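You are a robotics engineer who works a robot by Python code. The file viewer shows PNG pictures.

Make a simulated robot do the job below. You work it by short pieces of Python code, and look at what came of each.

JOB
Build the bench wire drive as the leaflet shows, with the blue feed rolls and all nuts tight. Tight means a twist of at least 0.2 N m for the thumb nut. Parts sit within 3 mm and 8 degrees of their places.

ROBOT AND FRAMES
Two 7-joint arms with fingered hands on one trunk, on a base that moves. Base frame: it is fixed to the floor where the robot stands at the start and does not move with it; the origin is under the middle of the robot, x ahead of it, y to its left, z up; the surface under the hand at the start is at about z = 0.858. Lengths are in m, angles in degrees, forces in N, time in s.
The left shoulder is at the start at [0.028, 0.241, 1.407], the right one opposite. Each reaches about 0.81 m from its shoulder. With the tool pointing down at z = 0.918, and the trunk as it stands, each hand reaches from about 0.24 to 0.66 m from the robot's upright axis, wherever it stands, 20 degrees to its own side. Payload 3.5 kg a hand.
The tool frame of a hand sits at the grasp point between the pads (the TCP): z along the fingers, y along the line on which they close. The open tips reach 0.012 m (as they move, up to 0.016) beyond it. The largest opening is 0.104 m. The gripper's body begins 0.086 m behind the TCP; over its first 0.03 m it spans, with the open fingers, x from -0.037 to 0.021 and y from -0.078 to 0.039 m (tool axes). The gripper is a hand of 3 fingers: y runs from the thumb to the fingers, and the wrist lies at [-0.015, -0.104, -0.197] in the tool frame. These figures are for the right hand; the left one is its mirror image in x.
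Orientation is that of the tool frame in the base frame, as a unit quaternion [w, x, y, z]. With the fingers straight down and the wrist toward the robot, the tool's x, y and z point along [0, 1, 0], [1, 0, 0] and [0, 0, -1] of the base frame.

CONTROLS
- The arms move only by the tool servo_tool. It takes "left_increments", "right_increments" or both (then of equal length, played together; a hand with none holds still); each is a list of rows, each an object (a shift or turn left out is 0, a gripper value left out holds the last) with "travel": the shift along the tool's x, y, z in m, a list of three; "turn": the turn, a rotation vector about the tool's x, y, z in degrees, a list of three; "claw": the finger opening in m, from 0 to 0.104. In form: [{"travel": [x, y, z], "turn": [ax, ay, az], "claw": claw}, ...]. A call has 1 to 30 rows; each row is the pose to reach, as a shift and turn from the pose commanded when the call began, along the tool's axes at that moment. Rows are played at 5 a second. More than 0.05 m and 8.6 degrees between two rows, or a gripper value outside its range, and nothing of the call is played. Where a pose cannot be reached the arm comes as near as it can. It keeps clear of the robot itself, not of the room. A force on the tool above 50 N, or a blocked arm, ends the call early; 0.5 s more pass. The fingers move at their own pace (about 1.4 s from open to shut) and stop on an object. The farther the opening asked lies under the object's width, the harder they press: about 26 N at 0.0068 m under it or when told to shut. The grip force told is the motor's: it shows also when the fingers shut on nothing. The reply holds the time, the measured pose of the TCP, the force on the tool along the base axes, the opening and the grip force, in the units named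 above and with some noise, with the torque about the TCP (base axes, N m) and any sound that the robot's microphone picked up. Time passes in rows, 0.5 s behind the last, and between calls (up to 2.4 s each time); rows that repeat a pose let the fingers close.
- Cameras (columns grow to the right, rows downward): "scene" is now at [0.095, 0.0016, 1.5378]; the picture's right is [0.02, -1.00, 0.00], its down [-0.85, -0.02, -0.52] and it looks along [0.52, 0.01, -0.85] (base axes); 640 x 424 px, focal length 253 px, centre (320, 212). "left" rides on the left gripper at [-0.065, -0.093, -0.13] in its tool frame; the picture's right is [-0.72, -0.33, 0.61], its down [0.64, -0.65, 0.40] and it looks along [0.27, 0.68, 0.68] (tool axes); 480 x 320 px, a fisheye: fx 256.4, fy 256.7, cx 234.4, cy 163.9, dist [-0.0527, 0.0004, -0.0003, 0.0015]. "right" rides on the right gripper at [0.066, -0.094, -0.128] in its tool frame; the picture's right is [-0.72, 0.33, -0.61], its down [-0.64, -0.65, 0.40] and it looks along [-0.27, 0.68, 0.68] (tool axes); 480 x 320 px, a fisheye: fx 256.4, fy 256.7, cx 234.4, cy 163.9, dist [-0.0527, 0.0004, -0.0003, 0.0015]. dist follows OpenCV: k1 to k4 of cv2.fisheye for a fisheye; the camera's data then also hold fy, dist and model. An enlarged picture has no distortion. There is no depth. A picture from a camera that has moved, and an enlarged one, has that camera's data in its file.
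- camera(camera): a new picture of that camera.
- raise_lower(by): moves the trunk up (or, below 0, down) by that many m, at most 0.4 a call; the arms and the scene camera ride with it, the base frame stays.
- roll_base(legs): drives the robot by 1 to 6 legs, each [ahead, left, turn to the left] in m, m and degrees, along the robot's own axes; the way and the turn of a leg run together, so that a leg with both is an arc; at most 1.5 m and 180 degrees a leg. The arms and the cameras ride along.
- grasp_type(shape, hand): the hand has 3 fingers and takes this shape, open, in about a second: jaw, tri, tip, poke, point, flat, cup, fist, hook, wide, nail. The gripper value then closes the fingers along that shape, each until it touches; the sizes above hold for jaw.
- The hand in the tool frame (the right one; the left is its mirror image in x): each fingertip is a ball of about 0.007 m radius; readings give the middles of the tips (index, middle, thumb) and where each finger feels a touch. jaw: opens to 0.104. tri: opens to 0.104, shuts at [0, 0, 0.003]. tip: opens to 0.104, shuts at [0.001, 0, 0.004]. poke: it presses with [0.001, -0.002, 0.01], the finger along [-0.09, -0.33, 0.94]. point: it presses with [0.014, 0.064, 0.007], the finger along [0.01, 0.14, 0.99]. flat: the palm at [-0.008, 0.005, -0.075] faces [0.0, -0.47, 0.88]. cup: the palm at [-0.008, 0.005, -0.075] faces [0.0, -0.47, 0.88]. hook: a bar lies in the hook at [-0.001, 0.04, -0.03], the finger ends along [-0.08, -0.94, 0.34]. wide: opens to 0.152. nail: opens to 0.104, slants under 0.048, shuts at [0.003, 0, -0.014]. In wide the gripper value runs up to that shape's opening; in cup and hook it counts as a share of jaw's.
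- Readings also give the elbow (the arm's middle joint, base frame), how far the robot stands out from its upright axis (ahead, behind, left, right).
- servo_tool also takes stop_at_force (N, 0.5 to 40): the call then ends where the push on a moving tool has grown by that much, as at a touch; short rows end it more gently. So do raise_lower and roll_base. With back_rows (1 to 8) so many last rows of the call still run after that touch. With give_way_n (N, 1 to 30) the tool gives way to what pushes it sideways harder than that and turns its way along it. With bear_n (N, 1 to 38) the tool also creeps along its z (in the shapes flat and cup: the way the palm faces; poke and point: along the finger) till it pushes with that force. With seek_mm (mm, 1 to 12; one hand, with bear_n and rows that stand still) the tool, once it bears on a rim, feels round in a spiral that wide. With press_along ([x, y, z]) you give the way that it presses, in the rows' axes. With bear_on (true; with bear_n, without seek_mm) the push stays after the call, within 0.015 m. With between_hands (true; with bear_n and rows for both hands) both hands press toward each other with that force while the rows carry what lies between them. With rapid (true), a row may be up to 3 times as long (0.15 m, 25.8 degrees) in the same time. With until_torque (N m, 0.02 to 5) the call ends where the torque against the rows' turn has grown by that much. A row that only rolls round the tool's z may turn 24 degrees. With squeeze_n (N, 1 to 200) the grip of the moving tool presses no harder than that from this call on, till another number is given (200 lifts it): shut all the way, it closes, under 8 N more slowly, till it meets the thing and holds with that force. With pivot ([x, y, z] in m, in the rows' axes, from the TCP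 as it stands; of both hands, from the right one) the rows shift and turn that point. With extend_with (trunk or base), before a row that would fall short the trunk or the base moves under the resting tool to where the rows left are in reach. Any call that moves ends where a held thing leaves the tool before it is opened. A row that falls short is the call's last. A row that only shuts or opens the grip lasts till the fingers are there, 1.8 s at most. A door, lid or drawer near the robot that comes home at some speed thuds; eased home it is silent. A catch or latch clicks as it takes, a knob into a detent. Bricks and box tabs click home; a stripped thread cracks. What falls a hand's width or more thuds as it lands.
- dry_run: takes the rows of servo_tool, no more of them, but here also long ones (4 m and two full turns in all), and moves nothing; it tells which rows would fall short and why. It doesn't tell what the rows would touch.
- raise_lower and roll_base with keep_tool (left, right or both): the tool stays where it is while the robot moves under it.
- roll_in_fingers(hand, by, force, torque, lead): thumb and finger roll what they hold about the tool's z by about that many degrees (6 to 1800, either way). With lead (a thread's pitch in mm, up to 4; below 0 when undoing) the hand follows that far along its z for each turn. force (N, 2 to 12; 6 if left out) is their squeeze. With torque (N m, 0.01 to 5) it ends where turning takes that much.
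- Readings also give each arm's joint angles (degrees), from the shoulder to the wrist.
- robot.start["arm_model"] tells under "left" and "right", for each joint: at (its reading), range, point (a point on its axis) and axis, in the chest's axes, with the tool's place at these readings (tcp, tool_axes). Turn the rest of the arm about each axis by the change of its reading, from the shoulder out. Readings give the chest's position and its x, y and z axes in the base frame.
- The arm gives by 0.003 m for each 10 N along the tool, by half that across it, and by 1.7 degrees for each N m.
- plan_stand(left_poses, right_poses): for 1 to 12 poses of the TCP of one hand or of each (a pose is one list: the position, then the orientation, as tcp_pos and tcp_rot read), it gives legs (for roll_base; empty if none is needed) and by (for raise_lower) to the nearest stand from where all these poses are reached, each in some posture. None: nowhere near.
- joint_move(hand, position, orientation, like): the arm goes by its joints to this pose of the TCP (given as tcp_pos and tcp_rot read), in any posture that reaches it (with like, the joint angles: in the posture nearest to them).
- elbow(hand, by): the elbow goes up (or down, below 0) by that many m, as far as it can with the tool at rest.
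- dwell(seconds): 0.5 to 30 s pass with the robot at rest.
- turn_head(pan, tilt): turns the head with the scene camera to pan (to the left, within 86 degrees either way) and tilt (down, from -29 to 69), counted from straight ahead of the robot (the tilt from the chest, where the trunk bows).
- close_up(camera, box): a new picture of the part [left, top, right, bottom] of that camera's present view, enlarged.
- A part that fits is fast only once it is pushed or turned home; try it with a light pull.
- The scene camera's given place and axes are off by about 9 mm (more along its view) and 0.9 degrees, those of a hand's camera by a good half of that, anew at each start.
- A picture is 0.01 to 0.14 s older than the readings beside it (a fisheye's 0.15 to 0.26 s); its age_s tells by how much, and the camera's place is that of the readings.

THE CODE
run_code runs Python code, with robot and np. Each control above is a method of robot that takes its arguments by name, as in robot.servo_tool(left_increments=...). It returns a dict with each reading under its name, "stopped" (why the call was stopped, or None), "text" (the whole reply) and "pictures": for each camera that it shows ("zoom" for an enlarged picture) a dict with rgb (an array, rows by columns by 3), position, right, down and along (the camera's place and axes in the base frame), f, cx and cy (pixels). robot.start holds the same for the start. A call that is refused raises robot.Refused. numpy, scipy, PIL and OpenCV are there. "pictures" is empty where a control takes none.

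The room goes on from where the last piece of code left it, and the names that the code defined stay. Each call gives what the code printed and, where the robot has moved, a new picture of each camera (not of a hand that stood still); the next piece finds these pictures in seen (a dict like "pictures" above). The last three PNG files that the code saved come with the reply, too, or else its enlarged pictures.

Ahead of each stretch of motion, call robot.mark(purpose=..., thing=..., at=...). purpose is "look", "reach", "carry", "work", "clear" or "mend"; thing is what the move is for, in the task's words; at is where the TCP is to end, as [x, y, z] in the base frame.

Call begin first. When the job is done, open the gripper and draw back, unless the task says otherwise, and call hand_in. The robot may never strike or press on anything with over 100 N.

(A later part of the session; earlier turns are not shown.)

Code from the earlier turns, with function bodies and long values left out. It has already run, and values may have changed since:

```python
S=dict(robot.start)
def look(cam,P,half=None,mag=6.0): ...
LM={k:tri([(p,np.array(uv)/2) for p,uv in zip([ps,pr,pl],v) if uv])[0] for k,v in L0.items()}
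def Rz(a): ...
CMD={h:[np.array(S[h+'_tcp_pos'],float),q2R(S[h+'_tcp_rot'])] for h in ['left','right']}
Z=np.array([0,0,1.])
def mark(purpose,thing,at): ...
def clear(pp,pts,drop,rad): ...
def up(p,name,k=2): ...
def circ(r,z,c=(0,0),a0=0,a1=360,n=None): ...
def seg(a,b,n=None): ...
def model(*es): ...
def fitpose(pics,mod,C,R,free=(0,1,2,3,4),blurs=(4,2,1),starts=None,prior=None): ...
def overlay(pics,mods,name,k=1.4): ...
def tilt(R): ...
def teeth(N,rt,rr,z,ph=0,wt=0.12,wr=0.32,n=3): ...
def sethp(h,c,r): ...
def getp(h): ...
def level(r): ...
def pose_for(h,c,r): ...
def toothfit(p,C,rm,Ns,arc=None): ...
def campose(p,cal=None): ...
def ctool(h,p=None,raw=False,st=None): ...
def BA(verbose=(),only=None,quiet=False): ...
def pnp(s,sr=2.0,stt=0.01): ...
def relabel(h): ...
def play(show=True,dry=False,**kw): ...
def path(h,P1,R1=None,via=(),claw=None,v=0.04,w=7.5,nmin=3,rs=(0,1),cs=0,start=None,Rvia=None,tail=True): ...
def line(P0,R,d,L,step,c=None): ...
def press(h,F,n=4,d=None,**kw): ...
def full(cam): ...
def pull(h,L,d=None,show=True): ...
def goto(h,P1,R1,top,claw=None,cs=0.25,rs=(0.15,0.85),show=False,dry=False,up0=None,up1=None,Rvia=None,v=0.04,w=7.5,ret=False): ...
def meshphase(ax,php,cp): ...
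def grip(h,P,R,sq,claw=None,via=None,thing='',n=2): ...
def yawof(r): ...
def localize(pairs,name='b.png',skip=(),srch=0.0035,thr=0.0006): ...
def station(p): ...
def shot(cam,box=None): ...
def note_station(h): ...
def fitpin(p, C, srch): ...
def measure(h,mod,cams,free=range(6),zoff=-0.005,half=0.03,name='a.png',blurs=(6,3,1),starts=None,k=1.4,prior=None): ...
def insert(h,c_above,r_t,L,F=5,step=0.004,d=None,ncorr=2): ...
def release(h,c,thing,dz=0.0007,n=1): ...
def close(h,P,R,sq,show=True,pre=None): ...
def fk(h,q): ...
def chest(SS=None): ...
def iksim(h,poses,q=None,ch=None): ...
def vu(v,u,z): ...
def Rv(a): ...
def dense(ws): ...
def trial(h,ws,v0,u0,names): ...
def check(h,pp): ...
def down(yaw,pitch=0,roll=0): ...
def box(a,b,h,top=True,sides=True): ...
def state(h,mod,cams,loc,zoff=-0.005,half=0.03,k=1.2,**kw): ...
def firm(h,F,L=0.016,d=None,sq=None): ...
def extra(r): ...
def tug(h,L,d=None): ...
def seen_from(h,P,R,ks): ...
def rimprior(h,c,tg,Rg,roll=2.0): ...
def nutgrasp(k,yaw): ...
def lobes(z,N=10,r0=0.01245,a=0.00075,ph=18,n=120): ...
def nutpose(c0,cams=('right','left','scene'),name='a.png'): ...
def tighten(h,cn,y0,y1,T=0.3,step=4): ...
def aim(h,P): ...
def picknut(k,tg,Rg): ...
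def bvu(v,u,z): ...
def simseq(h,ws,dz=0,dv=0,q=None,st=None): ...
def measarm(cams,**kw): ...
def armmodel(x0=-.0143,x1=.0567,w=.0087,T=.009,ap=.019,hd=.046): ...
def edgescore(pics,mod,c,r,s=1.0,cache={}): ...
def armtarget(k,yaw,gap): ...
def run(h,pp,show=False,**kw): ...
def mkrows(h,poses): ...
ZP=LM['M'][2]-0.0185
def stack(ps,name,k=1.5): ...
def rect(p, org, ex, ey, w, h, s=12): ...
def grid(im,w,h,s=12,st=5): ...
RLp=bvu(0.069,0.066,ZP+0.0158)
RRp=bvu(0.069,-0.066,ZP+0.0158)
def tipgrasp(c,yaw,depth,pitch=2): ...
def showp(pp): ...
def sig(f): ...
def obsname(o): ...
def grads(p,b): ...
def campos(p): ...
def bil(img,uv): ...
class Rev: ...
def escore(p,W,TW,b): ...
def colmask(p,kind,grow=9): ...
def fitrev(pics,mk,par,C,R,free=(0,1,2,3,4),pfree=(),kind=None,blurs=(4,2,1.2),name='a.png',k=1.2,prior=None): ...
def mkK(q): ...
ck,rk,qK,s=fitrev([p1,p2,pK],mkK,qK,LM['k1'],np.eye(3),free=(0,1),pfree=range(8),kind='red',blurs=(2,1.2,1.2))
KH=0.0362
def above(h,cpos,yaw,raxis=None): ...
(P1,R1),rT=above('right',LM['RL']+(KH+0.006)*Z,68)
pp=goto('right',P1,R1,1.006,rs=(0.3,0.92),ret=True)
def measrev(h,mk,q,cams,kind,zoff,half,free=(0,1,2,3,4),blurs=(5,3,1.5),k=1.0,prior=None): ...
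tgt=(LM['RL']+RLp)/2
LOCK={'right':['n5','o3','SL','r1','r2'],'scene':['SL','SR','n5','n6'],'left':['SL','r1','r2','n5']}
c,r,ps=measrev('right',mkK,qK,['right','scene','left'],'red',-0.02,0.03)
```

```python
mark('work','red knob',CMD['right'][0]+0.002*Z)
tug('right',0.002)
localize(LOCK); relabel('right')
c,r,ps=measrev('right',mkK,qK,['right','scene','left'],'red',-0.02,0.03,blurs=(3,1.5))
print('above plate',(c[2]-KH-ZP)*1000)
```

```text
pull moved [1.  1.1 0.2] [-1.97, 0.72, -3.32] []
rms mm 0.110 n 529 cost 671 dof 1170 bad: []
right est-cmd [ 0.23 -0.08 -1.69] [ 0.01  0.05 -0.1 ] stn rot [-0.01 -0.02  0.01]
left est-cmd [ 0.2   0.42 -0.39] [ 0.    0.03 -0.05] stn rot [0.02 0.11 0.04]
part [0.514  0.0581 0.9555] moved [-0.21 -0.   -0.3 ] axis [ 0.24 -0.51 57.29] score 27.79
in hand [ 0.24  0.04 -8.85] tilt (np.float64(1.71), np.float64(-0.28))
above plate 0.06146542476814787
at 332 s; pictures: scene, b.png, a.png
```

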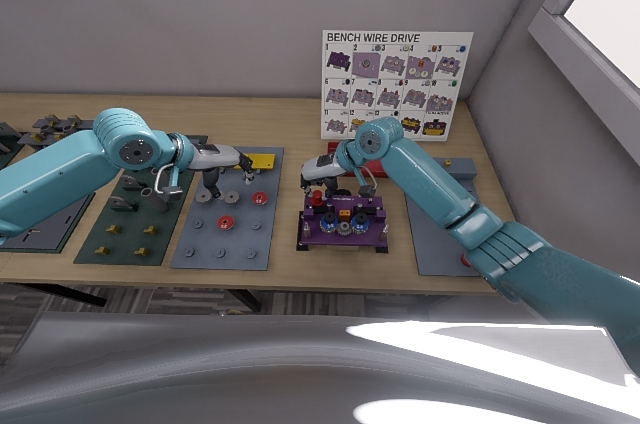

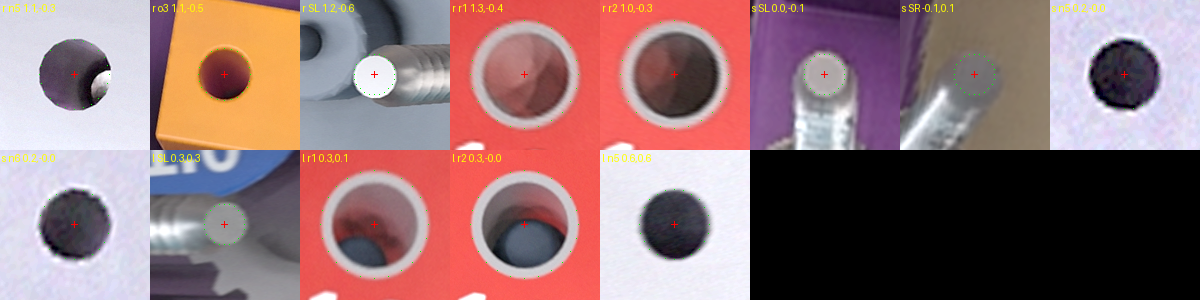

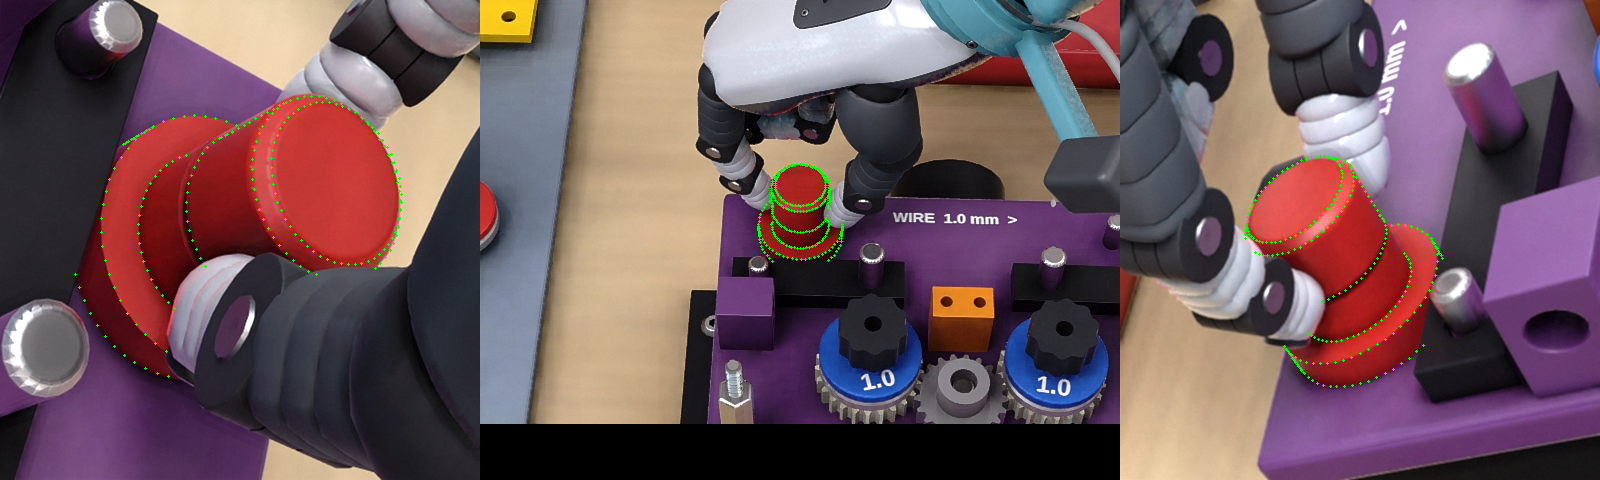

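```python
kL=c.copy()
release('right',0.036,'red knob')
Pg,Rg=tipgrasp(LM['k2'],-22,0.011)
Ph=Pg+0.024*Z
pp=goto('right',Ph,Rg,0.992,rs=(0.1,0.66),ret=True)
showp(pp); check('right',pp)
```

```text
released [0.5136, 0.0596, 0.9503] [0.2, 0.9, -0.4] 0.034 None
[ 69.  66. 953.] 68.1 None
[ 69.  66. 961.] 68.1 None
[ 67.  60. 972.] 67.8 None
[ 61.  43. 979.] 64.7 None
[ 54.  20. 983.] 58.5 None
[ 45.  -7. 985.] 51.2 None
[ 36. -33. 987.] 43.9 None
[ 28. -60. 988.] 36.6 None
[ 19. -87. 988.] 29.3 None
[  10. -113.  988.] 22.1 None
[   1. -140.  987.] 14.8 None
[  -7. -167.  986.] 7.5 None
[ -16. -194.  985.] 0.2 None
[ -25. -220.  982.] -7.1 None
[ -33. -247.  979.] -14.3 None
[ -42. -272.  973.] -19.8 None
[ -49. -293.  964.] -22.0 None
[ -53. -306.  952.] -22.0 None
[ -55. -311.  939.] -22.0 None
[ -55. -312.  928.] -22.0 None
[ -55. -312.  920.] -22.0 None
[ -55. -312.  915.] -22.0 None
[ -55. -312.  912.] -22.0 None
[ -55. -312.  910.] -22.0 None
[ -55. -312.  909.] -22.0 None
[ -55. -312.  909.] -22.0 None
  check right: elbow u -0.313 z 1.083 ik err 0.1 end q [-26.  38.   5. 127.  13. -61.  37.] margin [ 40.  34. 101.   6. 108.  37. 133.]
Traceback (most recent call last):
  File "code120", line 6, in <module>
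    showp(pp); check('right',pp)
               ~~~~~^^^^^^^^^^^^
  File "code54", line 8, in check
    assert h=='left' or eu>-0.298,'elbow near the wall'
           ^^^^^^^^^^^^^^^^^^^^^^
AssertionError: elbow near the wall
at 334 s; pictures: scene, right
```

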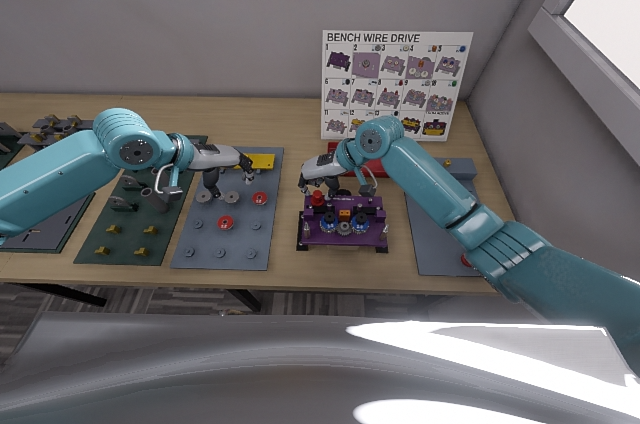

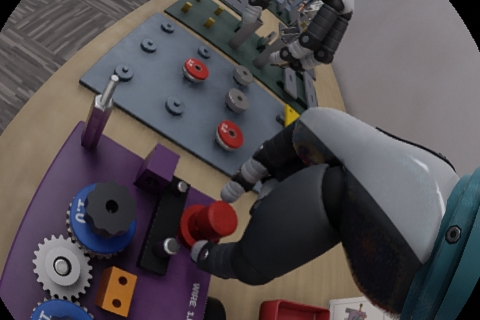

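```python
def trycheck(h,pp):
    try: check(h,pp); return True
    except AssertionError as e: return False
P0=CMD['right'][0].copy()
for yw in (-22,-30,-38,-45):
    Pg,Rg=tipgrasp(LM['k2'],yw,0.011); Ph=Pg+0.024*Z
    via=[P0+0.04*Z,P0+0.05*Z,bvu(0.05,-0.02,1.0),bvu(0.04,-0.12,0.985),bvu(0.0,-0.22,0.94),Ph+np.array([0.005,0.005,0.025])]
    pp=path('right',Ph,Rg,via=via,rs=(0.08,0.7))
    print(yw,len(pp)); trycheck('right',pp)
showp(pp)
```

```text
-22 23
  check right: elbow u -0.306 z 1.080 ik err 0.1 end q [-26.  39.   4. 127.  13. -61.  38.] margin [ 40.  34. 101.  13. 108.  40. 133.]
-30 25
  check right: elbow u -0.293 z 1.075 ik err 0.1 end q [-24.  36.   2. 128.   7. -67.  45.] margin [ 42.  34. 101.  13. 108.  38. 127.]
-38 27
  check right: elbow u -0.280 z 1.066 ik err 0.2 end q [-22.  33.   0. 129.   1. -73.  51.] margin [ 44.  34. 101.  13. 108.  32. 121.]
-45 29
  check right: elbow u -0.267 z 1.058 ik err 0.1 end q [-20.  31.  -2. 129.  -4. -78.  56.] margin [ 46.  34. 101.  13. 108.  28. 116.]
[ 69.  66. 952.] 68.1 None
[ 69.  66. 958.] 68.1 None
[ 69.  65. 969.] 67.4 None
[ 67.  58. 981.] 64.1 None
[ 64.  41. 988.] 58.1 None
[ 59.  19. 990.] 50.7 None
[ 54.  -5. 990.] 43.3 None
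[ 49. -28. 988.] 35.9 None
[ 44. -51. 985.] 28.5 None
[ 38. -74. 981.] 21.1 None
[ 32. -97. 977.] 13.7 None
[  26. -120.  973.] 6.3 None
[  19. -142.  968.] -1.1 None
[  11. -164.  963.] -8.5 None
[   3. -186.  957.] -15.9 None
[  -5. -208.  951.] -23.3 None
[ -14. -229.  945.] -30.7 None
[ -23. -250.  939.] -37.9 None
[ -31. -267.  934.] -42.7 None
[ -38. -280.  930.] -44.9 None
[ -43. -291.  925.] -45.0 None
[ -48. -299.  922.] -45.0 None
[ -51. -305.  918.] -45.0 None
[ -53. -309.  915.] -45.0 None
[ -54. -311.  913.] -45.0 None
[ -55. -312.  911.] -45.0 None
[ -55. -312.  910.] -45.0 None
[ -55. -312.  909.] -45.0 None
[ -55. -312.  909.] -45.0 None
at 334 s; pictures: none, as the robot has not moved
```

```python
Pg,Rg=tipgrasp(LM['k2'],-35,0.011); Ph=Pg+0.024*Z
via=[P0+0.04*Z,P0+0.05*Z,bvu(0.05,-0.02,1.0),bvu(0.04,-0.12,0.985),bvu(0.0,-0.22,0.945),Ph+np.array([0.005,0.005,0.028])]
pp=path('right',Ph,Rg,via=via,rs=(0.08,0.72))
mark('reach','red knob',Pg)
run('right',pp)
full('right');full('scene')
```

```text
check right: elbow u -0.282 z 1.074 ik err 0.1 end q [-23.  34.   1. 129.   3. -70.  48.] margin [ 43.  34. 101.  12. 108.  36. 124.]
right 26 rows t 339.6 [0.3287, -0.2939, 0.9142] F [-0.2, -0.2, 0.4] open 0.034 0.1 []
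at 340 s; pictures: scene, right
```

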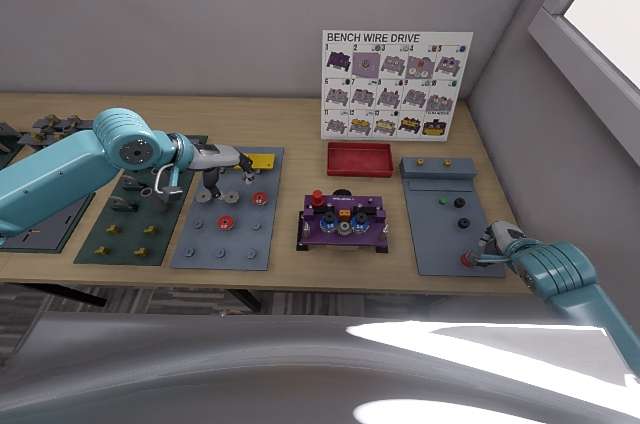

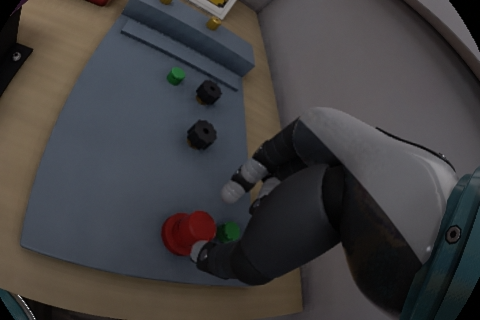

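```python
localize({'right':['n2','n4','c1','z2'],'scene':['SL','SR','n5','n6','n2','n4','c1']}); relabel('right')
p1=look('right',LM['k2']-0.015*Z,0.028); p2=look('scene',LM['k2']-0.015*Z,0.028)
ck,rk,_,s=fitrev([p1,p2],mkK,qK,LM['k2'],np.eye(3),free=(0,1),kind='red')
print((ck-LM['k2'])*1000,s)
pc1=look('right',LM['c1']-0.005*Z,0.014); pc2=look('right',LM['c2']-0.005*Z,0.014); pc3=look('scene',LM['c1']-0.005*Z,0.014)
stack([pc1,pc2,pc3],'c.png',1.0)
```

```text
rms mm 0.110 n 540 cost 681 dof 1195 bad: []
right est-cmd [-0.51 -0.07  2.9 ] [-0.18  0.04  0.14] stn rot [-0.08  0.05  0.01]
[ 0.1269 -0.2785  0.    ] 14.148884529299355
at 340 s; pictures: b.png, a.png, c.png
```

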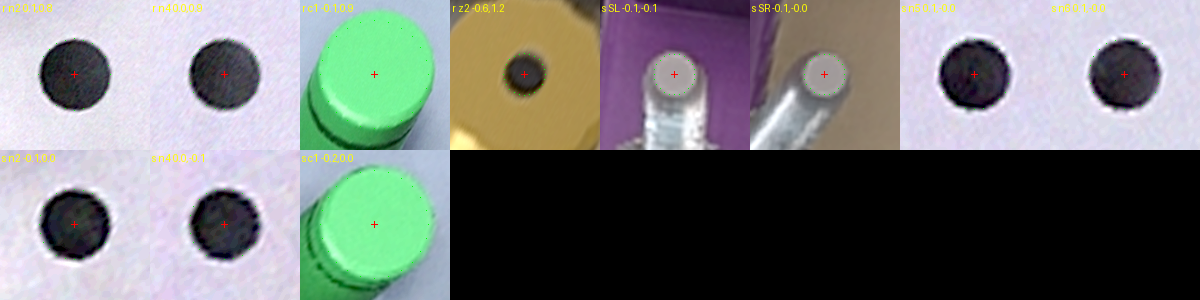

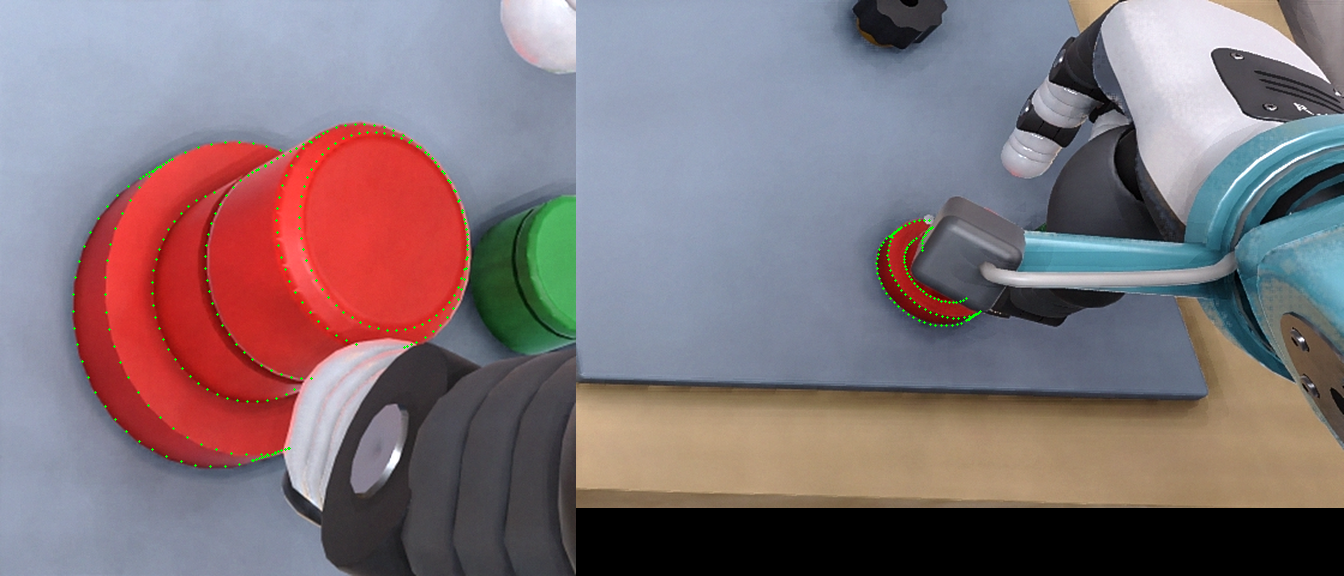

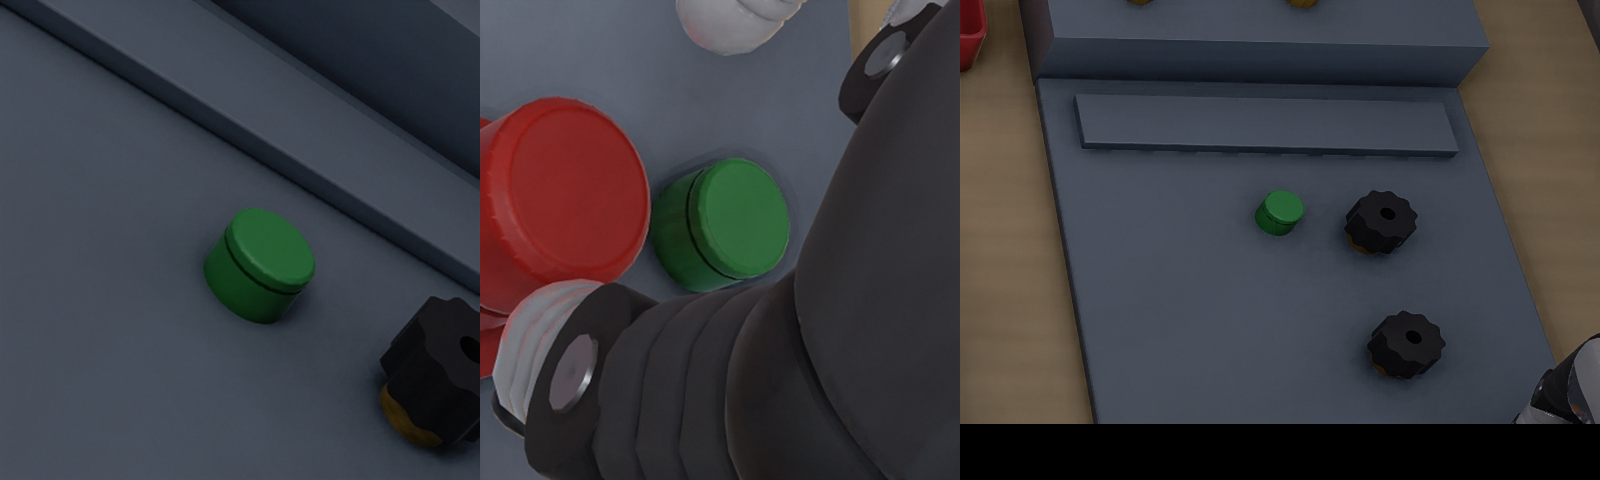

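```python
def mkC(q):
    rt,rb,zc,zg,zg2,zb=q
    return Rev([(rb,zb,zc),(rt,zc,0)],[(rt,0),(rb,zc),(rb,zg),(rb,zg2),(rb,zb)],[(rb,zb,zc)])
qC=[0.0082,0.009,-0.0008,-0.003,-0.0042,-0.012]
cc,_,qC,s=fitrev([pc1,pc3],mkC,qC,LM['c1'],np.eye(3),free=(0,1,2),pfree=range(6),kind='green',blurs=(2,1.2,1.2),name='c.png')
print((cc-LM['c1'])*1000,qC*1000,s)
Pg,Rg=tipgrasp(ck,-35,0.011)
mark('reach','red knob',Pg)
run('right',path('right',Pg,Rg,v=0.01,nmin=5))
close('right',Pg,Rg,12)
localize({'right':['n2','n4','c1']}); relabel('right')
p1=look('right',ck-0.015*Z,0.028); p2=look('scene',ck-0.015*Z,0.028)
c,r,_,s=fitrev([p1,p2],mkK,qK,ck,np.eye(3),free=(0,1,3,4),kind='red')
print((c-ck)*1000,tilt(r),s); sethp('right',c,r)
P0=CMD['right'][0].copy()
(P1,R1),rT=above('right',LM['RR']+(KH+0.004)*Z,50)
via=[P0+0.04*Z,P0+0.06*Z,bvu(0.02,-0.24,0.985),bvu(0.07,-0.13,0.995),P1+0.02*Z]
pp=path('right',P1,R1,via=via,rs=(0.3,0.92))
showp(pp);trycheck('right',pp)
```

```text
[0.2262 0.1498 0.4766] [  8.8863   8.9758   0.0494  -3.3045  -3.306  -12.2243] 18.620504564665296
  check right: elbow u -0.285 z 1.088 ik err 0.2 end q [-23.  33.  -1. 124.   1. -66.  50.] margin [ 43.  56. 146.  16. 161.  45. 122.]
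right 5 rows t 340.8 [0.3284, -0.2939, 0.8855] F [0.0, -0.7, -0.1] open 0.034 0.0 []
grip 0.0198 12.4 F [0.5, 0.4, -0.5] tips [[0.0002, 0.0138, 0.0045], [-0.0075, -0.0027, -0.0536], [0.0005, -0.0184, 0.0035]] touch [[0.0024, 0.0093, 0.0039], None, [0.0008, -0.0122, 0.0024]] None
rms mm 0.109 n 543 cost 691 dof 1204 bad: []
right est-cmd [-0.55 -0.23 -0.83] [-0.24  0.08 -0.42] stn rot [-0.03  0.04 -0.02]
[-0.1559  1.0768  0.    ] (np.float64(-0.97), np.float64(-0.11)) 13.386306519709603
in hand [ 1.96 -0.32 -8.35] tilt (np.float64(1.35), np.float64(-0.89))
[ -55. -313.  887.] -35.4 None
[ -55. -313.  894.] -35.4 None
[ -54. -312.  905.] -35.4 None
[ -50. -307.  920.] -35.4 None
[ -41. -296.  934.] -35.4 None
[ -29. -282.  945.] -35.4 None
[ -18. -266.  954.] -35.4 None
[  -6. -249.  961.] -34.3 None
[   5. -231.  967.] -29.7 None
[  16. -213.  972.] -22.6 None
[  26. -194.  977.] -15.4 None
[  36. -175.  980.] -8.2 None
[  45. -155.  982.] -1.0 None
[  53. -135.  984.] 6.2 None
[  60. -116.  984.] 13.5 None
[  65. -100.  983.] 20.7 None
[ 68. -87. 981.] 27.9 None
[ 70. -78. 978.] 35.1 None
[ 71. -71. 975.] 42.3 None
[ 71. -68. 972.] 47.9 None
[ 71. -67. 969.] 50.0 None
[ 71. -66. 968.] 50.0 None
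[ 71. -66. 967.] 50.0 None
[ 71. -66. 967.] 50.0 None
  check right: elbow u -0.282 z 1.060 ik err 0.1 end q [ 31.  29. -35. 102.  54. -71. -21.] margin [ 43.  52. 112.  12. 110.  25. 123.]
at 343 s; pictures: scene, right, c.png, b.png, a.png
```

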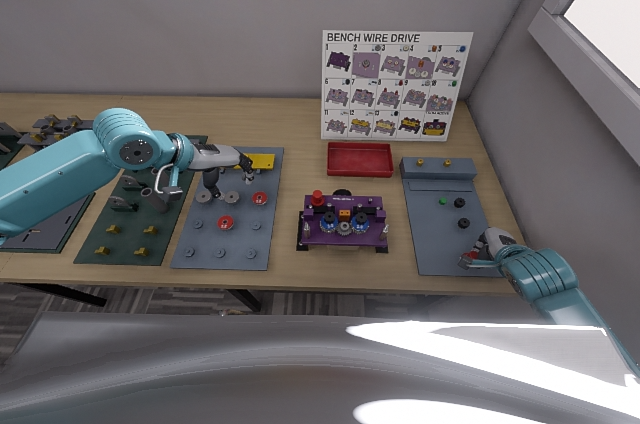

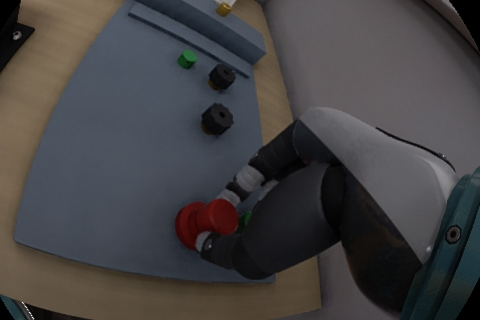

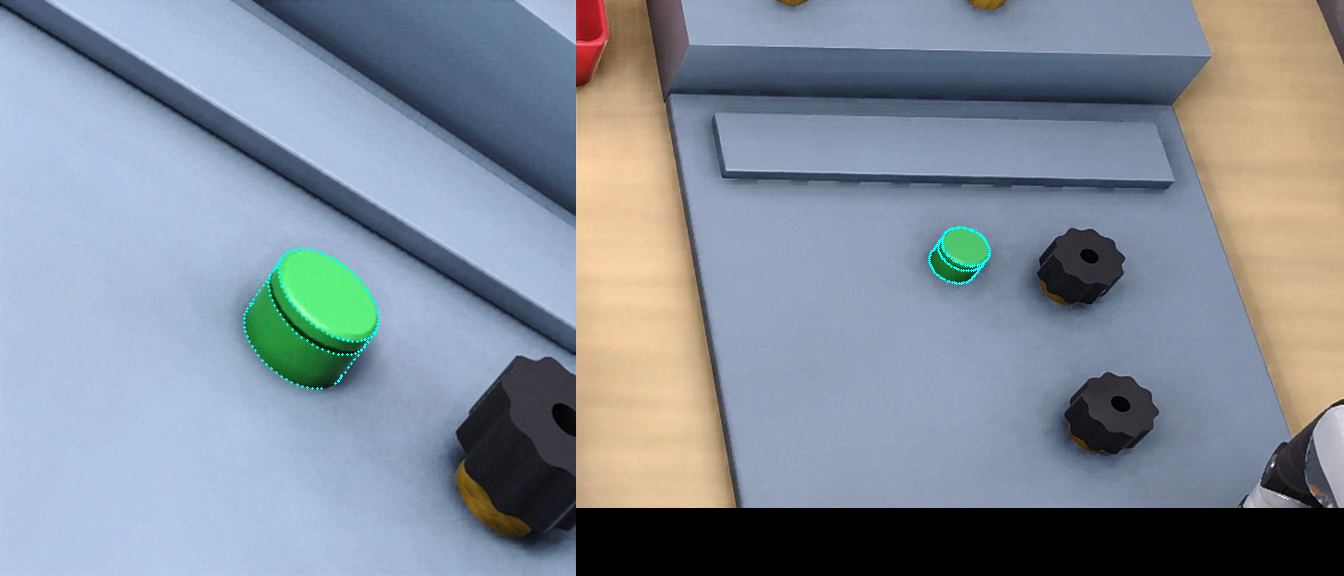

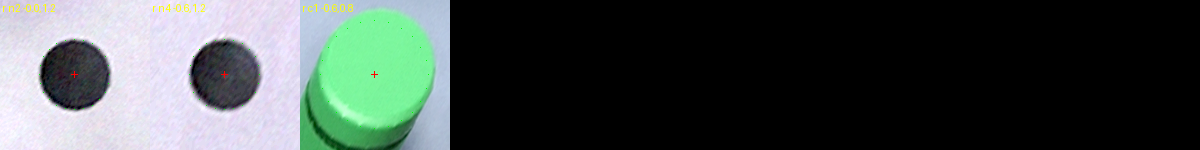

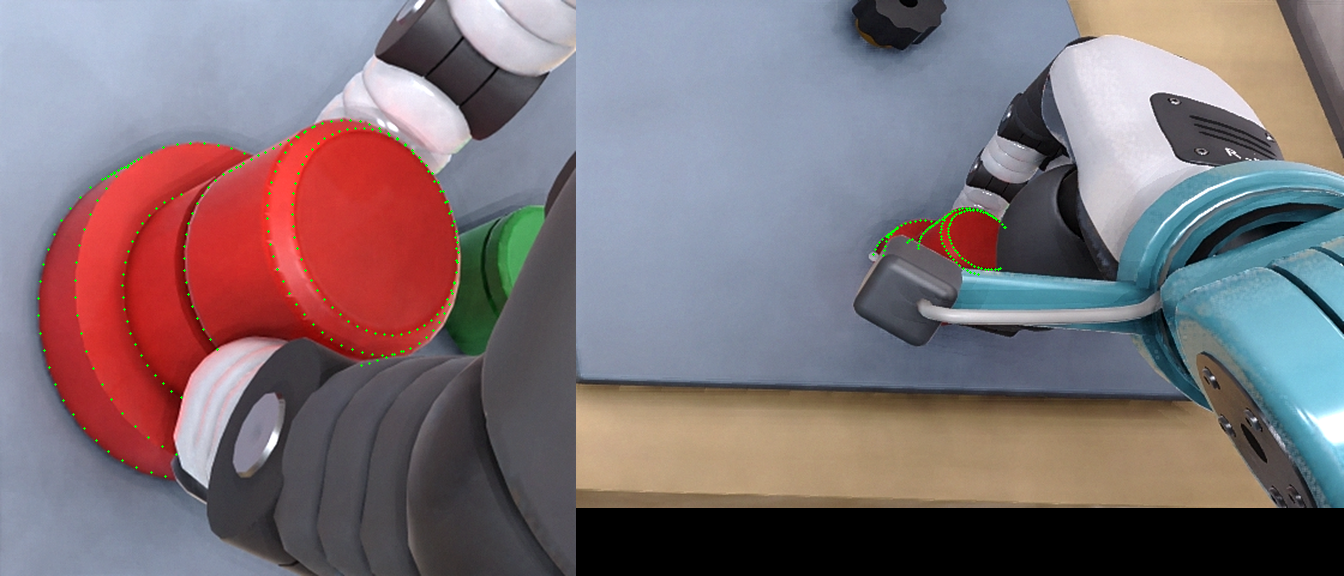

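```python
qC=np.array([0.0088,0.009,-0.0002,-0.0033,-0.0042,-0.0122])
mark('carry','red knob',P1)
run('right',pp)
LOCK2={'right':['n5','n6','o3','o4','SL'],'scene':['SL','n5'],'left':['SL','r1','r2','n5']}
localize(LOCK2); relabel('right')
c,r,ps=measrev('right',mkK,qK,['right','scene','left'],'red',-0.02,0.03)
tgt=(LM['RR']+RRp)/2
print('bottom off',np.round((c-KH*r[:,2]-tgt)*1000,2))
```

```text
check right: elbow u -0.282 z 1.060 ik err 0.1 end q [ 31.  29. -35. 102.  54. -71. -21.] margin [ 43.  52. 112.  12. 110.  25. 123.]
right 24 rows t 347.5 [0.4929, -0.0723, 0.9677] F [-0.1, -0.8, -0.4] open 0.0194 12.1 []
rms mm 0.109 n 553 cost 709 dof 1227 bad: []
right est-cmd [0.42 1.24 0.44] [ 0.33 -0.12  0.27] stn rot [0.05 0.06 0.05]
left est-cmd [ 0.19  0.34 -0.37] [ 0.01  0.01 -0.06] stn rot [0.02 0.1  0.06]
part [ 0.4913 -0.0702  0.9771] moved [-1.38  0.35  1.39] axis [-0.87 -0.48 57.29] score 28.50
in hand [ 3.22 -0.89 -9.77] tilt (np.float64(0.75), np.float64(-0.42))
bottom off [-0.45  1.95  5.83]
at 348 s; pictures: scene, right, b.png, a.png
```

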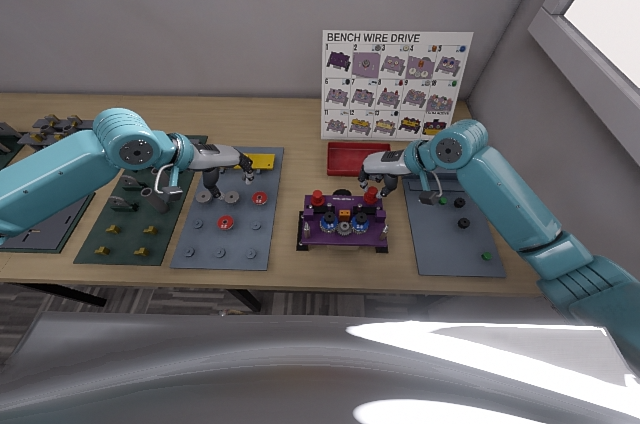

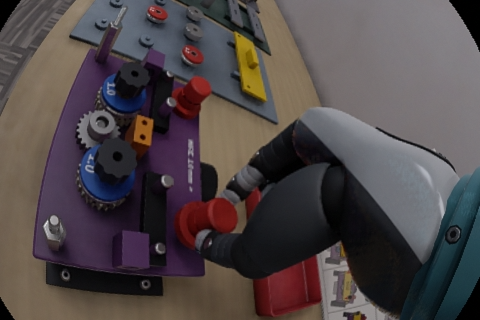

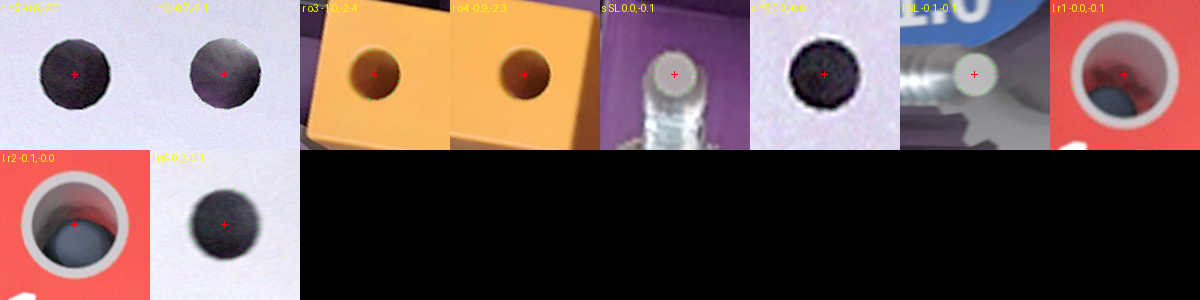

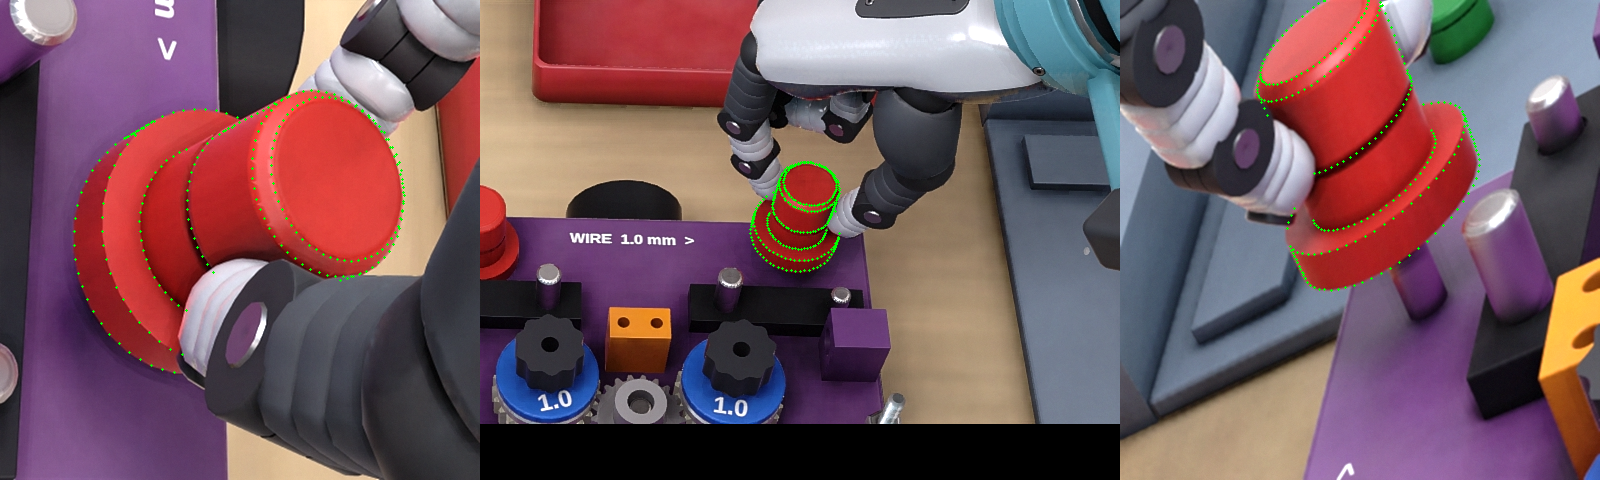

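```python
mark('carry','red knob',CMD['right'][0]-0.022*Z)
insert('right',tgt+(KH+0.0035)*Z,level(r),0.0235,F=4,ncorr=3)
localize(LOCK2); relabel('right')
c,r,ps=measrev('right',mkK,qK,['right','scene','left'],'red',-0.02,0.03)
print('bottom off',np.round((c-KH*r[:,2]-tgt)*1000,2),'above plate',(c[2]-KH-ZP)*1000)
```

```text
t 349.3 tcp [0.4936, -0.0728, 0.9615] F [-0.4, 0.7, 1.3] T [0.02, -0.02, -0.03] part [ 0.4908 -0.0734  0.9708] | stopped in row 6 (right hand): the force on the tool changed by as much as was asked; the commanded pose now lies on the row's line, as far along as the tool got of 9 []
rms mm 0.109 n 563 cost 723 dof 1250 bad: []
right est-cmd [ 1.4  -1.39 -0.19] [ 0.22 -0.19  0.23] stn rot [0.   0.06 0.01]
left est-cmd [ 0.29  0.38 -0.63] [ 0.01  0.02 -0.04] stn rot [0.01 0.09 0.05]
part [ 0.4922 -0.0733  0.9713] moved [ 0.39 -0.42  0.24] axis [ 1.29 -0.58 57.28] score 30.65
in hand [  2.65  -0.97 -10.01] tilt (np.float64(1.14), np.float64(-1.69))
bottom off [-0.94 -1.06  0.04] above plate 15.814513670616147
at 349 s; pictures: scene, right, b.png, a.png
```

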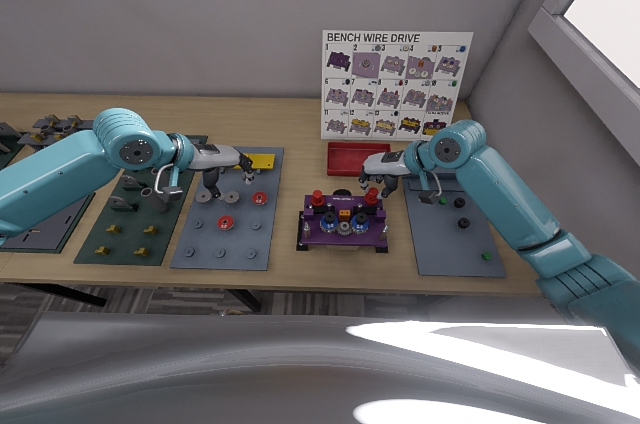

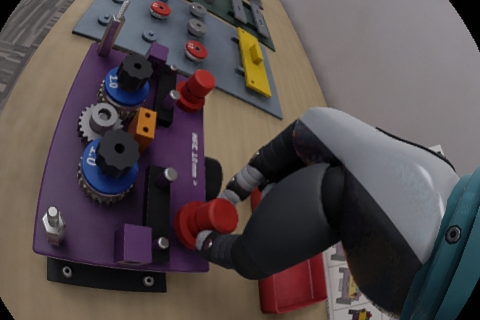

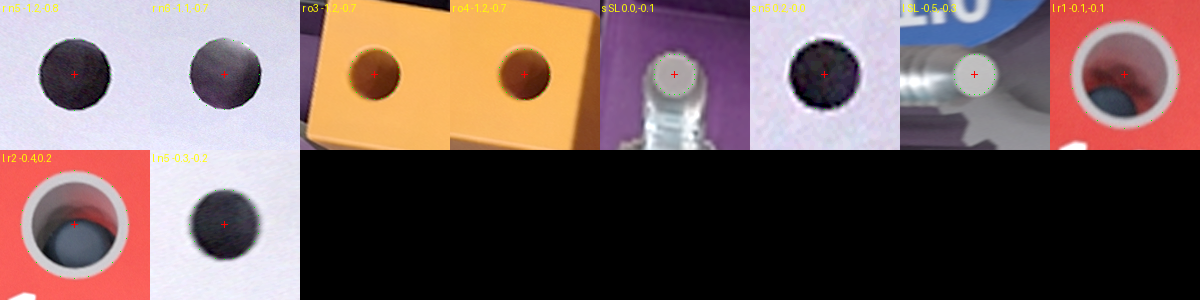

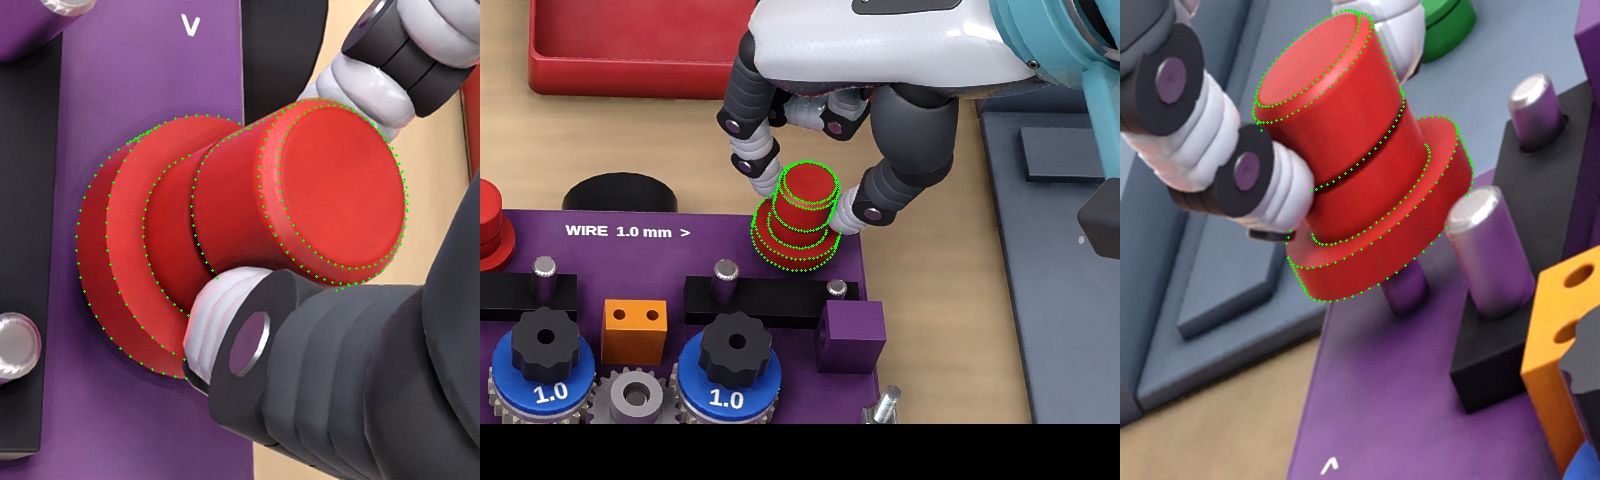

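```python
P1,R1=pose_for('right',tgt+(KH+0.0007)*Z,level(r))
mark('mend','red knob',P1)
run('right',path('right',P1,R1,v=0.004,w=2,nmin=3))
localize(LOCK2); relabel('right')
c,r,ps=measrev('right',mkK,qK,['right','scene','left'],'red',-0.02,0.03,blurs=(3,1.5))
print('bottom off',np.round((c-KH*r[:,2]-tgt)*1000,2),S['right_force'])
```

```text
check right: elbow u -0.244 z 1.098 ik err 0.0 end q [ 31.  29. -35. 102.  53. -71. -22.] margin [ 97.  52. 112.  42. 110.  44. 150.]
right 3 rows t 350.2 [0.4947, -0.0712, 0.9627] F [0.2, -0.2, 0.7] open 0.0193 11.9 []
rms mm 0.108 n 573 cost 734 dof 1276 bad: []
right est-cmd [-0.21  0.69 -0.44] [-0.1   0.09 -0.06] stn rot [ 0.03 -0.03 -0.03]
left est-cmd [ 0.17  0.34 -0.33] [-0.01  0.02 -0.05] stn rot [0.03 0.1  0.04]
part [ 0.4921 -0.0709  0.9712] moved [-0.09  0.24 -0.29] axis [-0.44  0.7  57.29] score 30.20
in hand [ 2.88 -0.84 -9.72] tilt (np.float64(1.27), np.float64(-0.9))
bottom off [-0.    0.51 -0.02] [0.2, -0.2, 0.7]
at 350 s; pictures: scene, b.png, a.png
```

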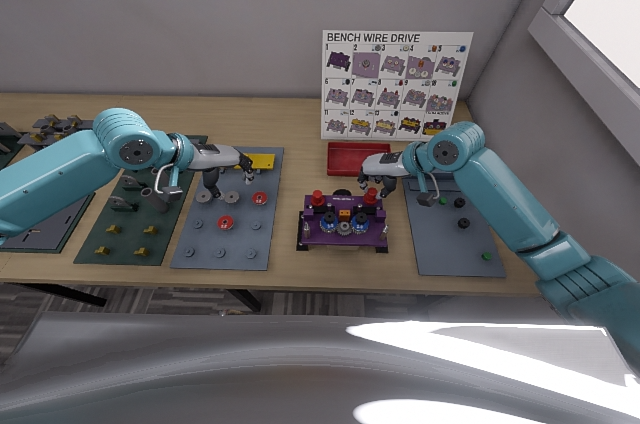

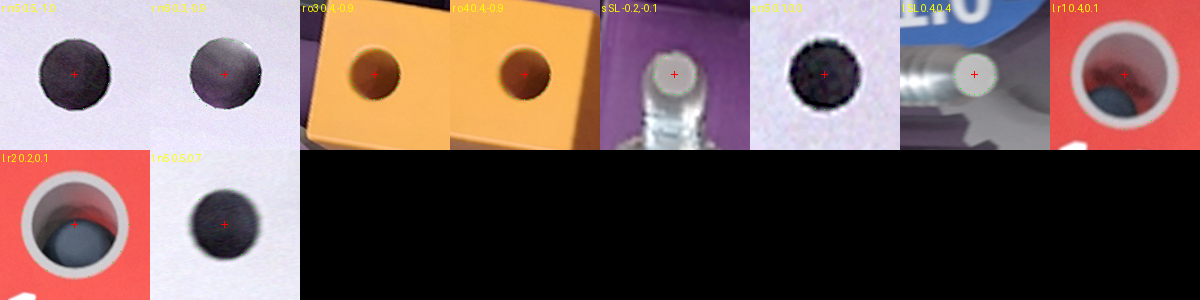

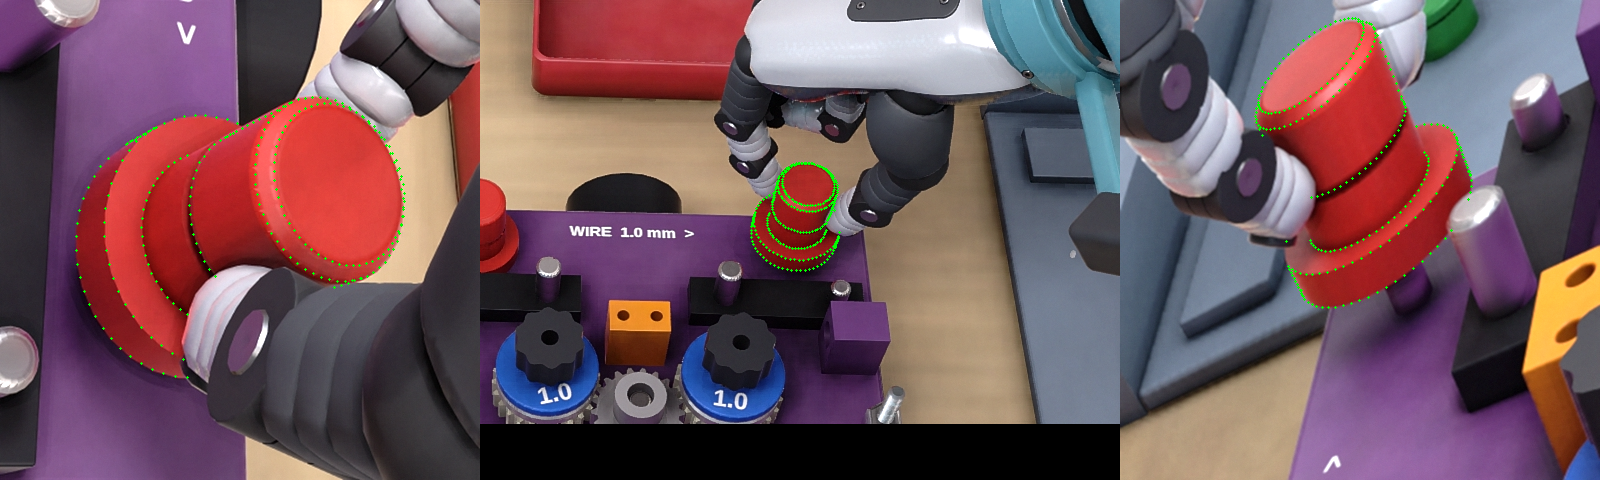

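```python
P0,Rs=CMD['right'][0].copy(),CMD['right'][1].copy()
mark('carry','red knob',P0-0.016*Z)
play(right=line(P0+np.array([-0.0001,-0.0002,0]),Rs,-Z,0.021,0.0035),stop_at_force=4,show=False); print(S['stopped']); print(extra(S) if False else [l for l in S['text'].split('\n') if 'heard' in l])
localize(LOCK2); relabel('right')
c,r,ps=measrev('right',mkK,qK,['right','scene','left'],'red',-0.02,0.03)
print('bottom off',np.round((c-KH*r[:,2]-tgt)*1000,2),'above plate',(c[2]-KH-ZP)*1000,S['right_force'])
```

```text
stopped in row 6 (right hand): the force on the tool changed by as much as was asked; the commanded pose now lies on the row's line, as far along as the tool got
['heard: snap']
rms mm 0.108 n 583 cost 744 dof 1299 bad: []
right est-cmd [ 0.72 -0.91 -0.88] [-0.05 -0.18  0.08] stn rot [-0.02 -0.02 -0.04]
left est-cmd [ 0.35  0.25 -0.63] [ 0.01  0.03 -0.04] stn rot [0.01 0.1  0.04]
part [ 0.4921 -0.0718  0.9555] moved [ 0.05 -0.09 -0.15] axis [-0.09 -0.22 57.3 ] score 27.75
in hand [ 2.79 -0.88 -9.56] tilt (np.float64(0.8), np.float64(-1.84))
bottom off [ -0.21   0.18 -15.78] above plate 0.005277548376869667 [0.2, -0.5, 0.4]
at 352 s; pictures: scene, right, b.png, a.png
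```

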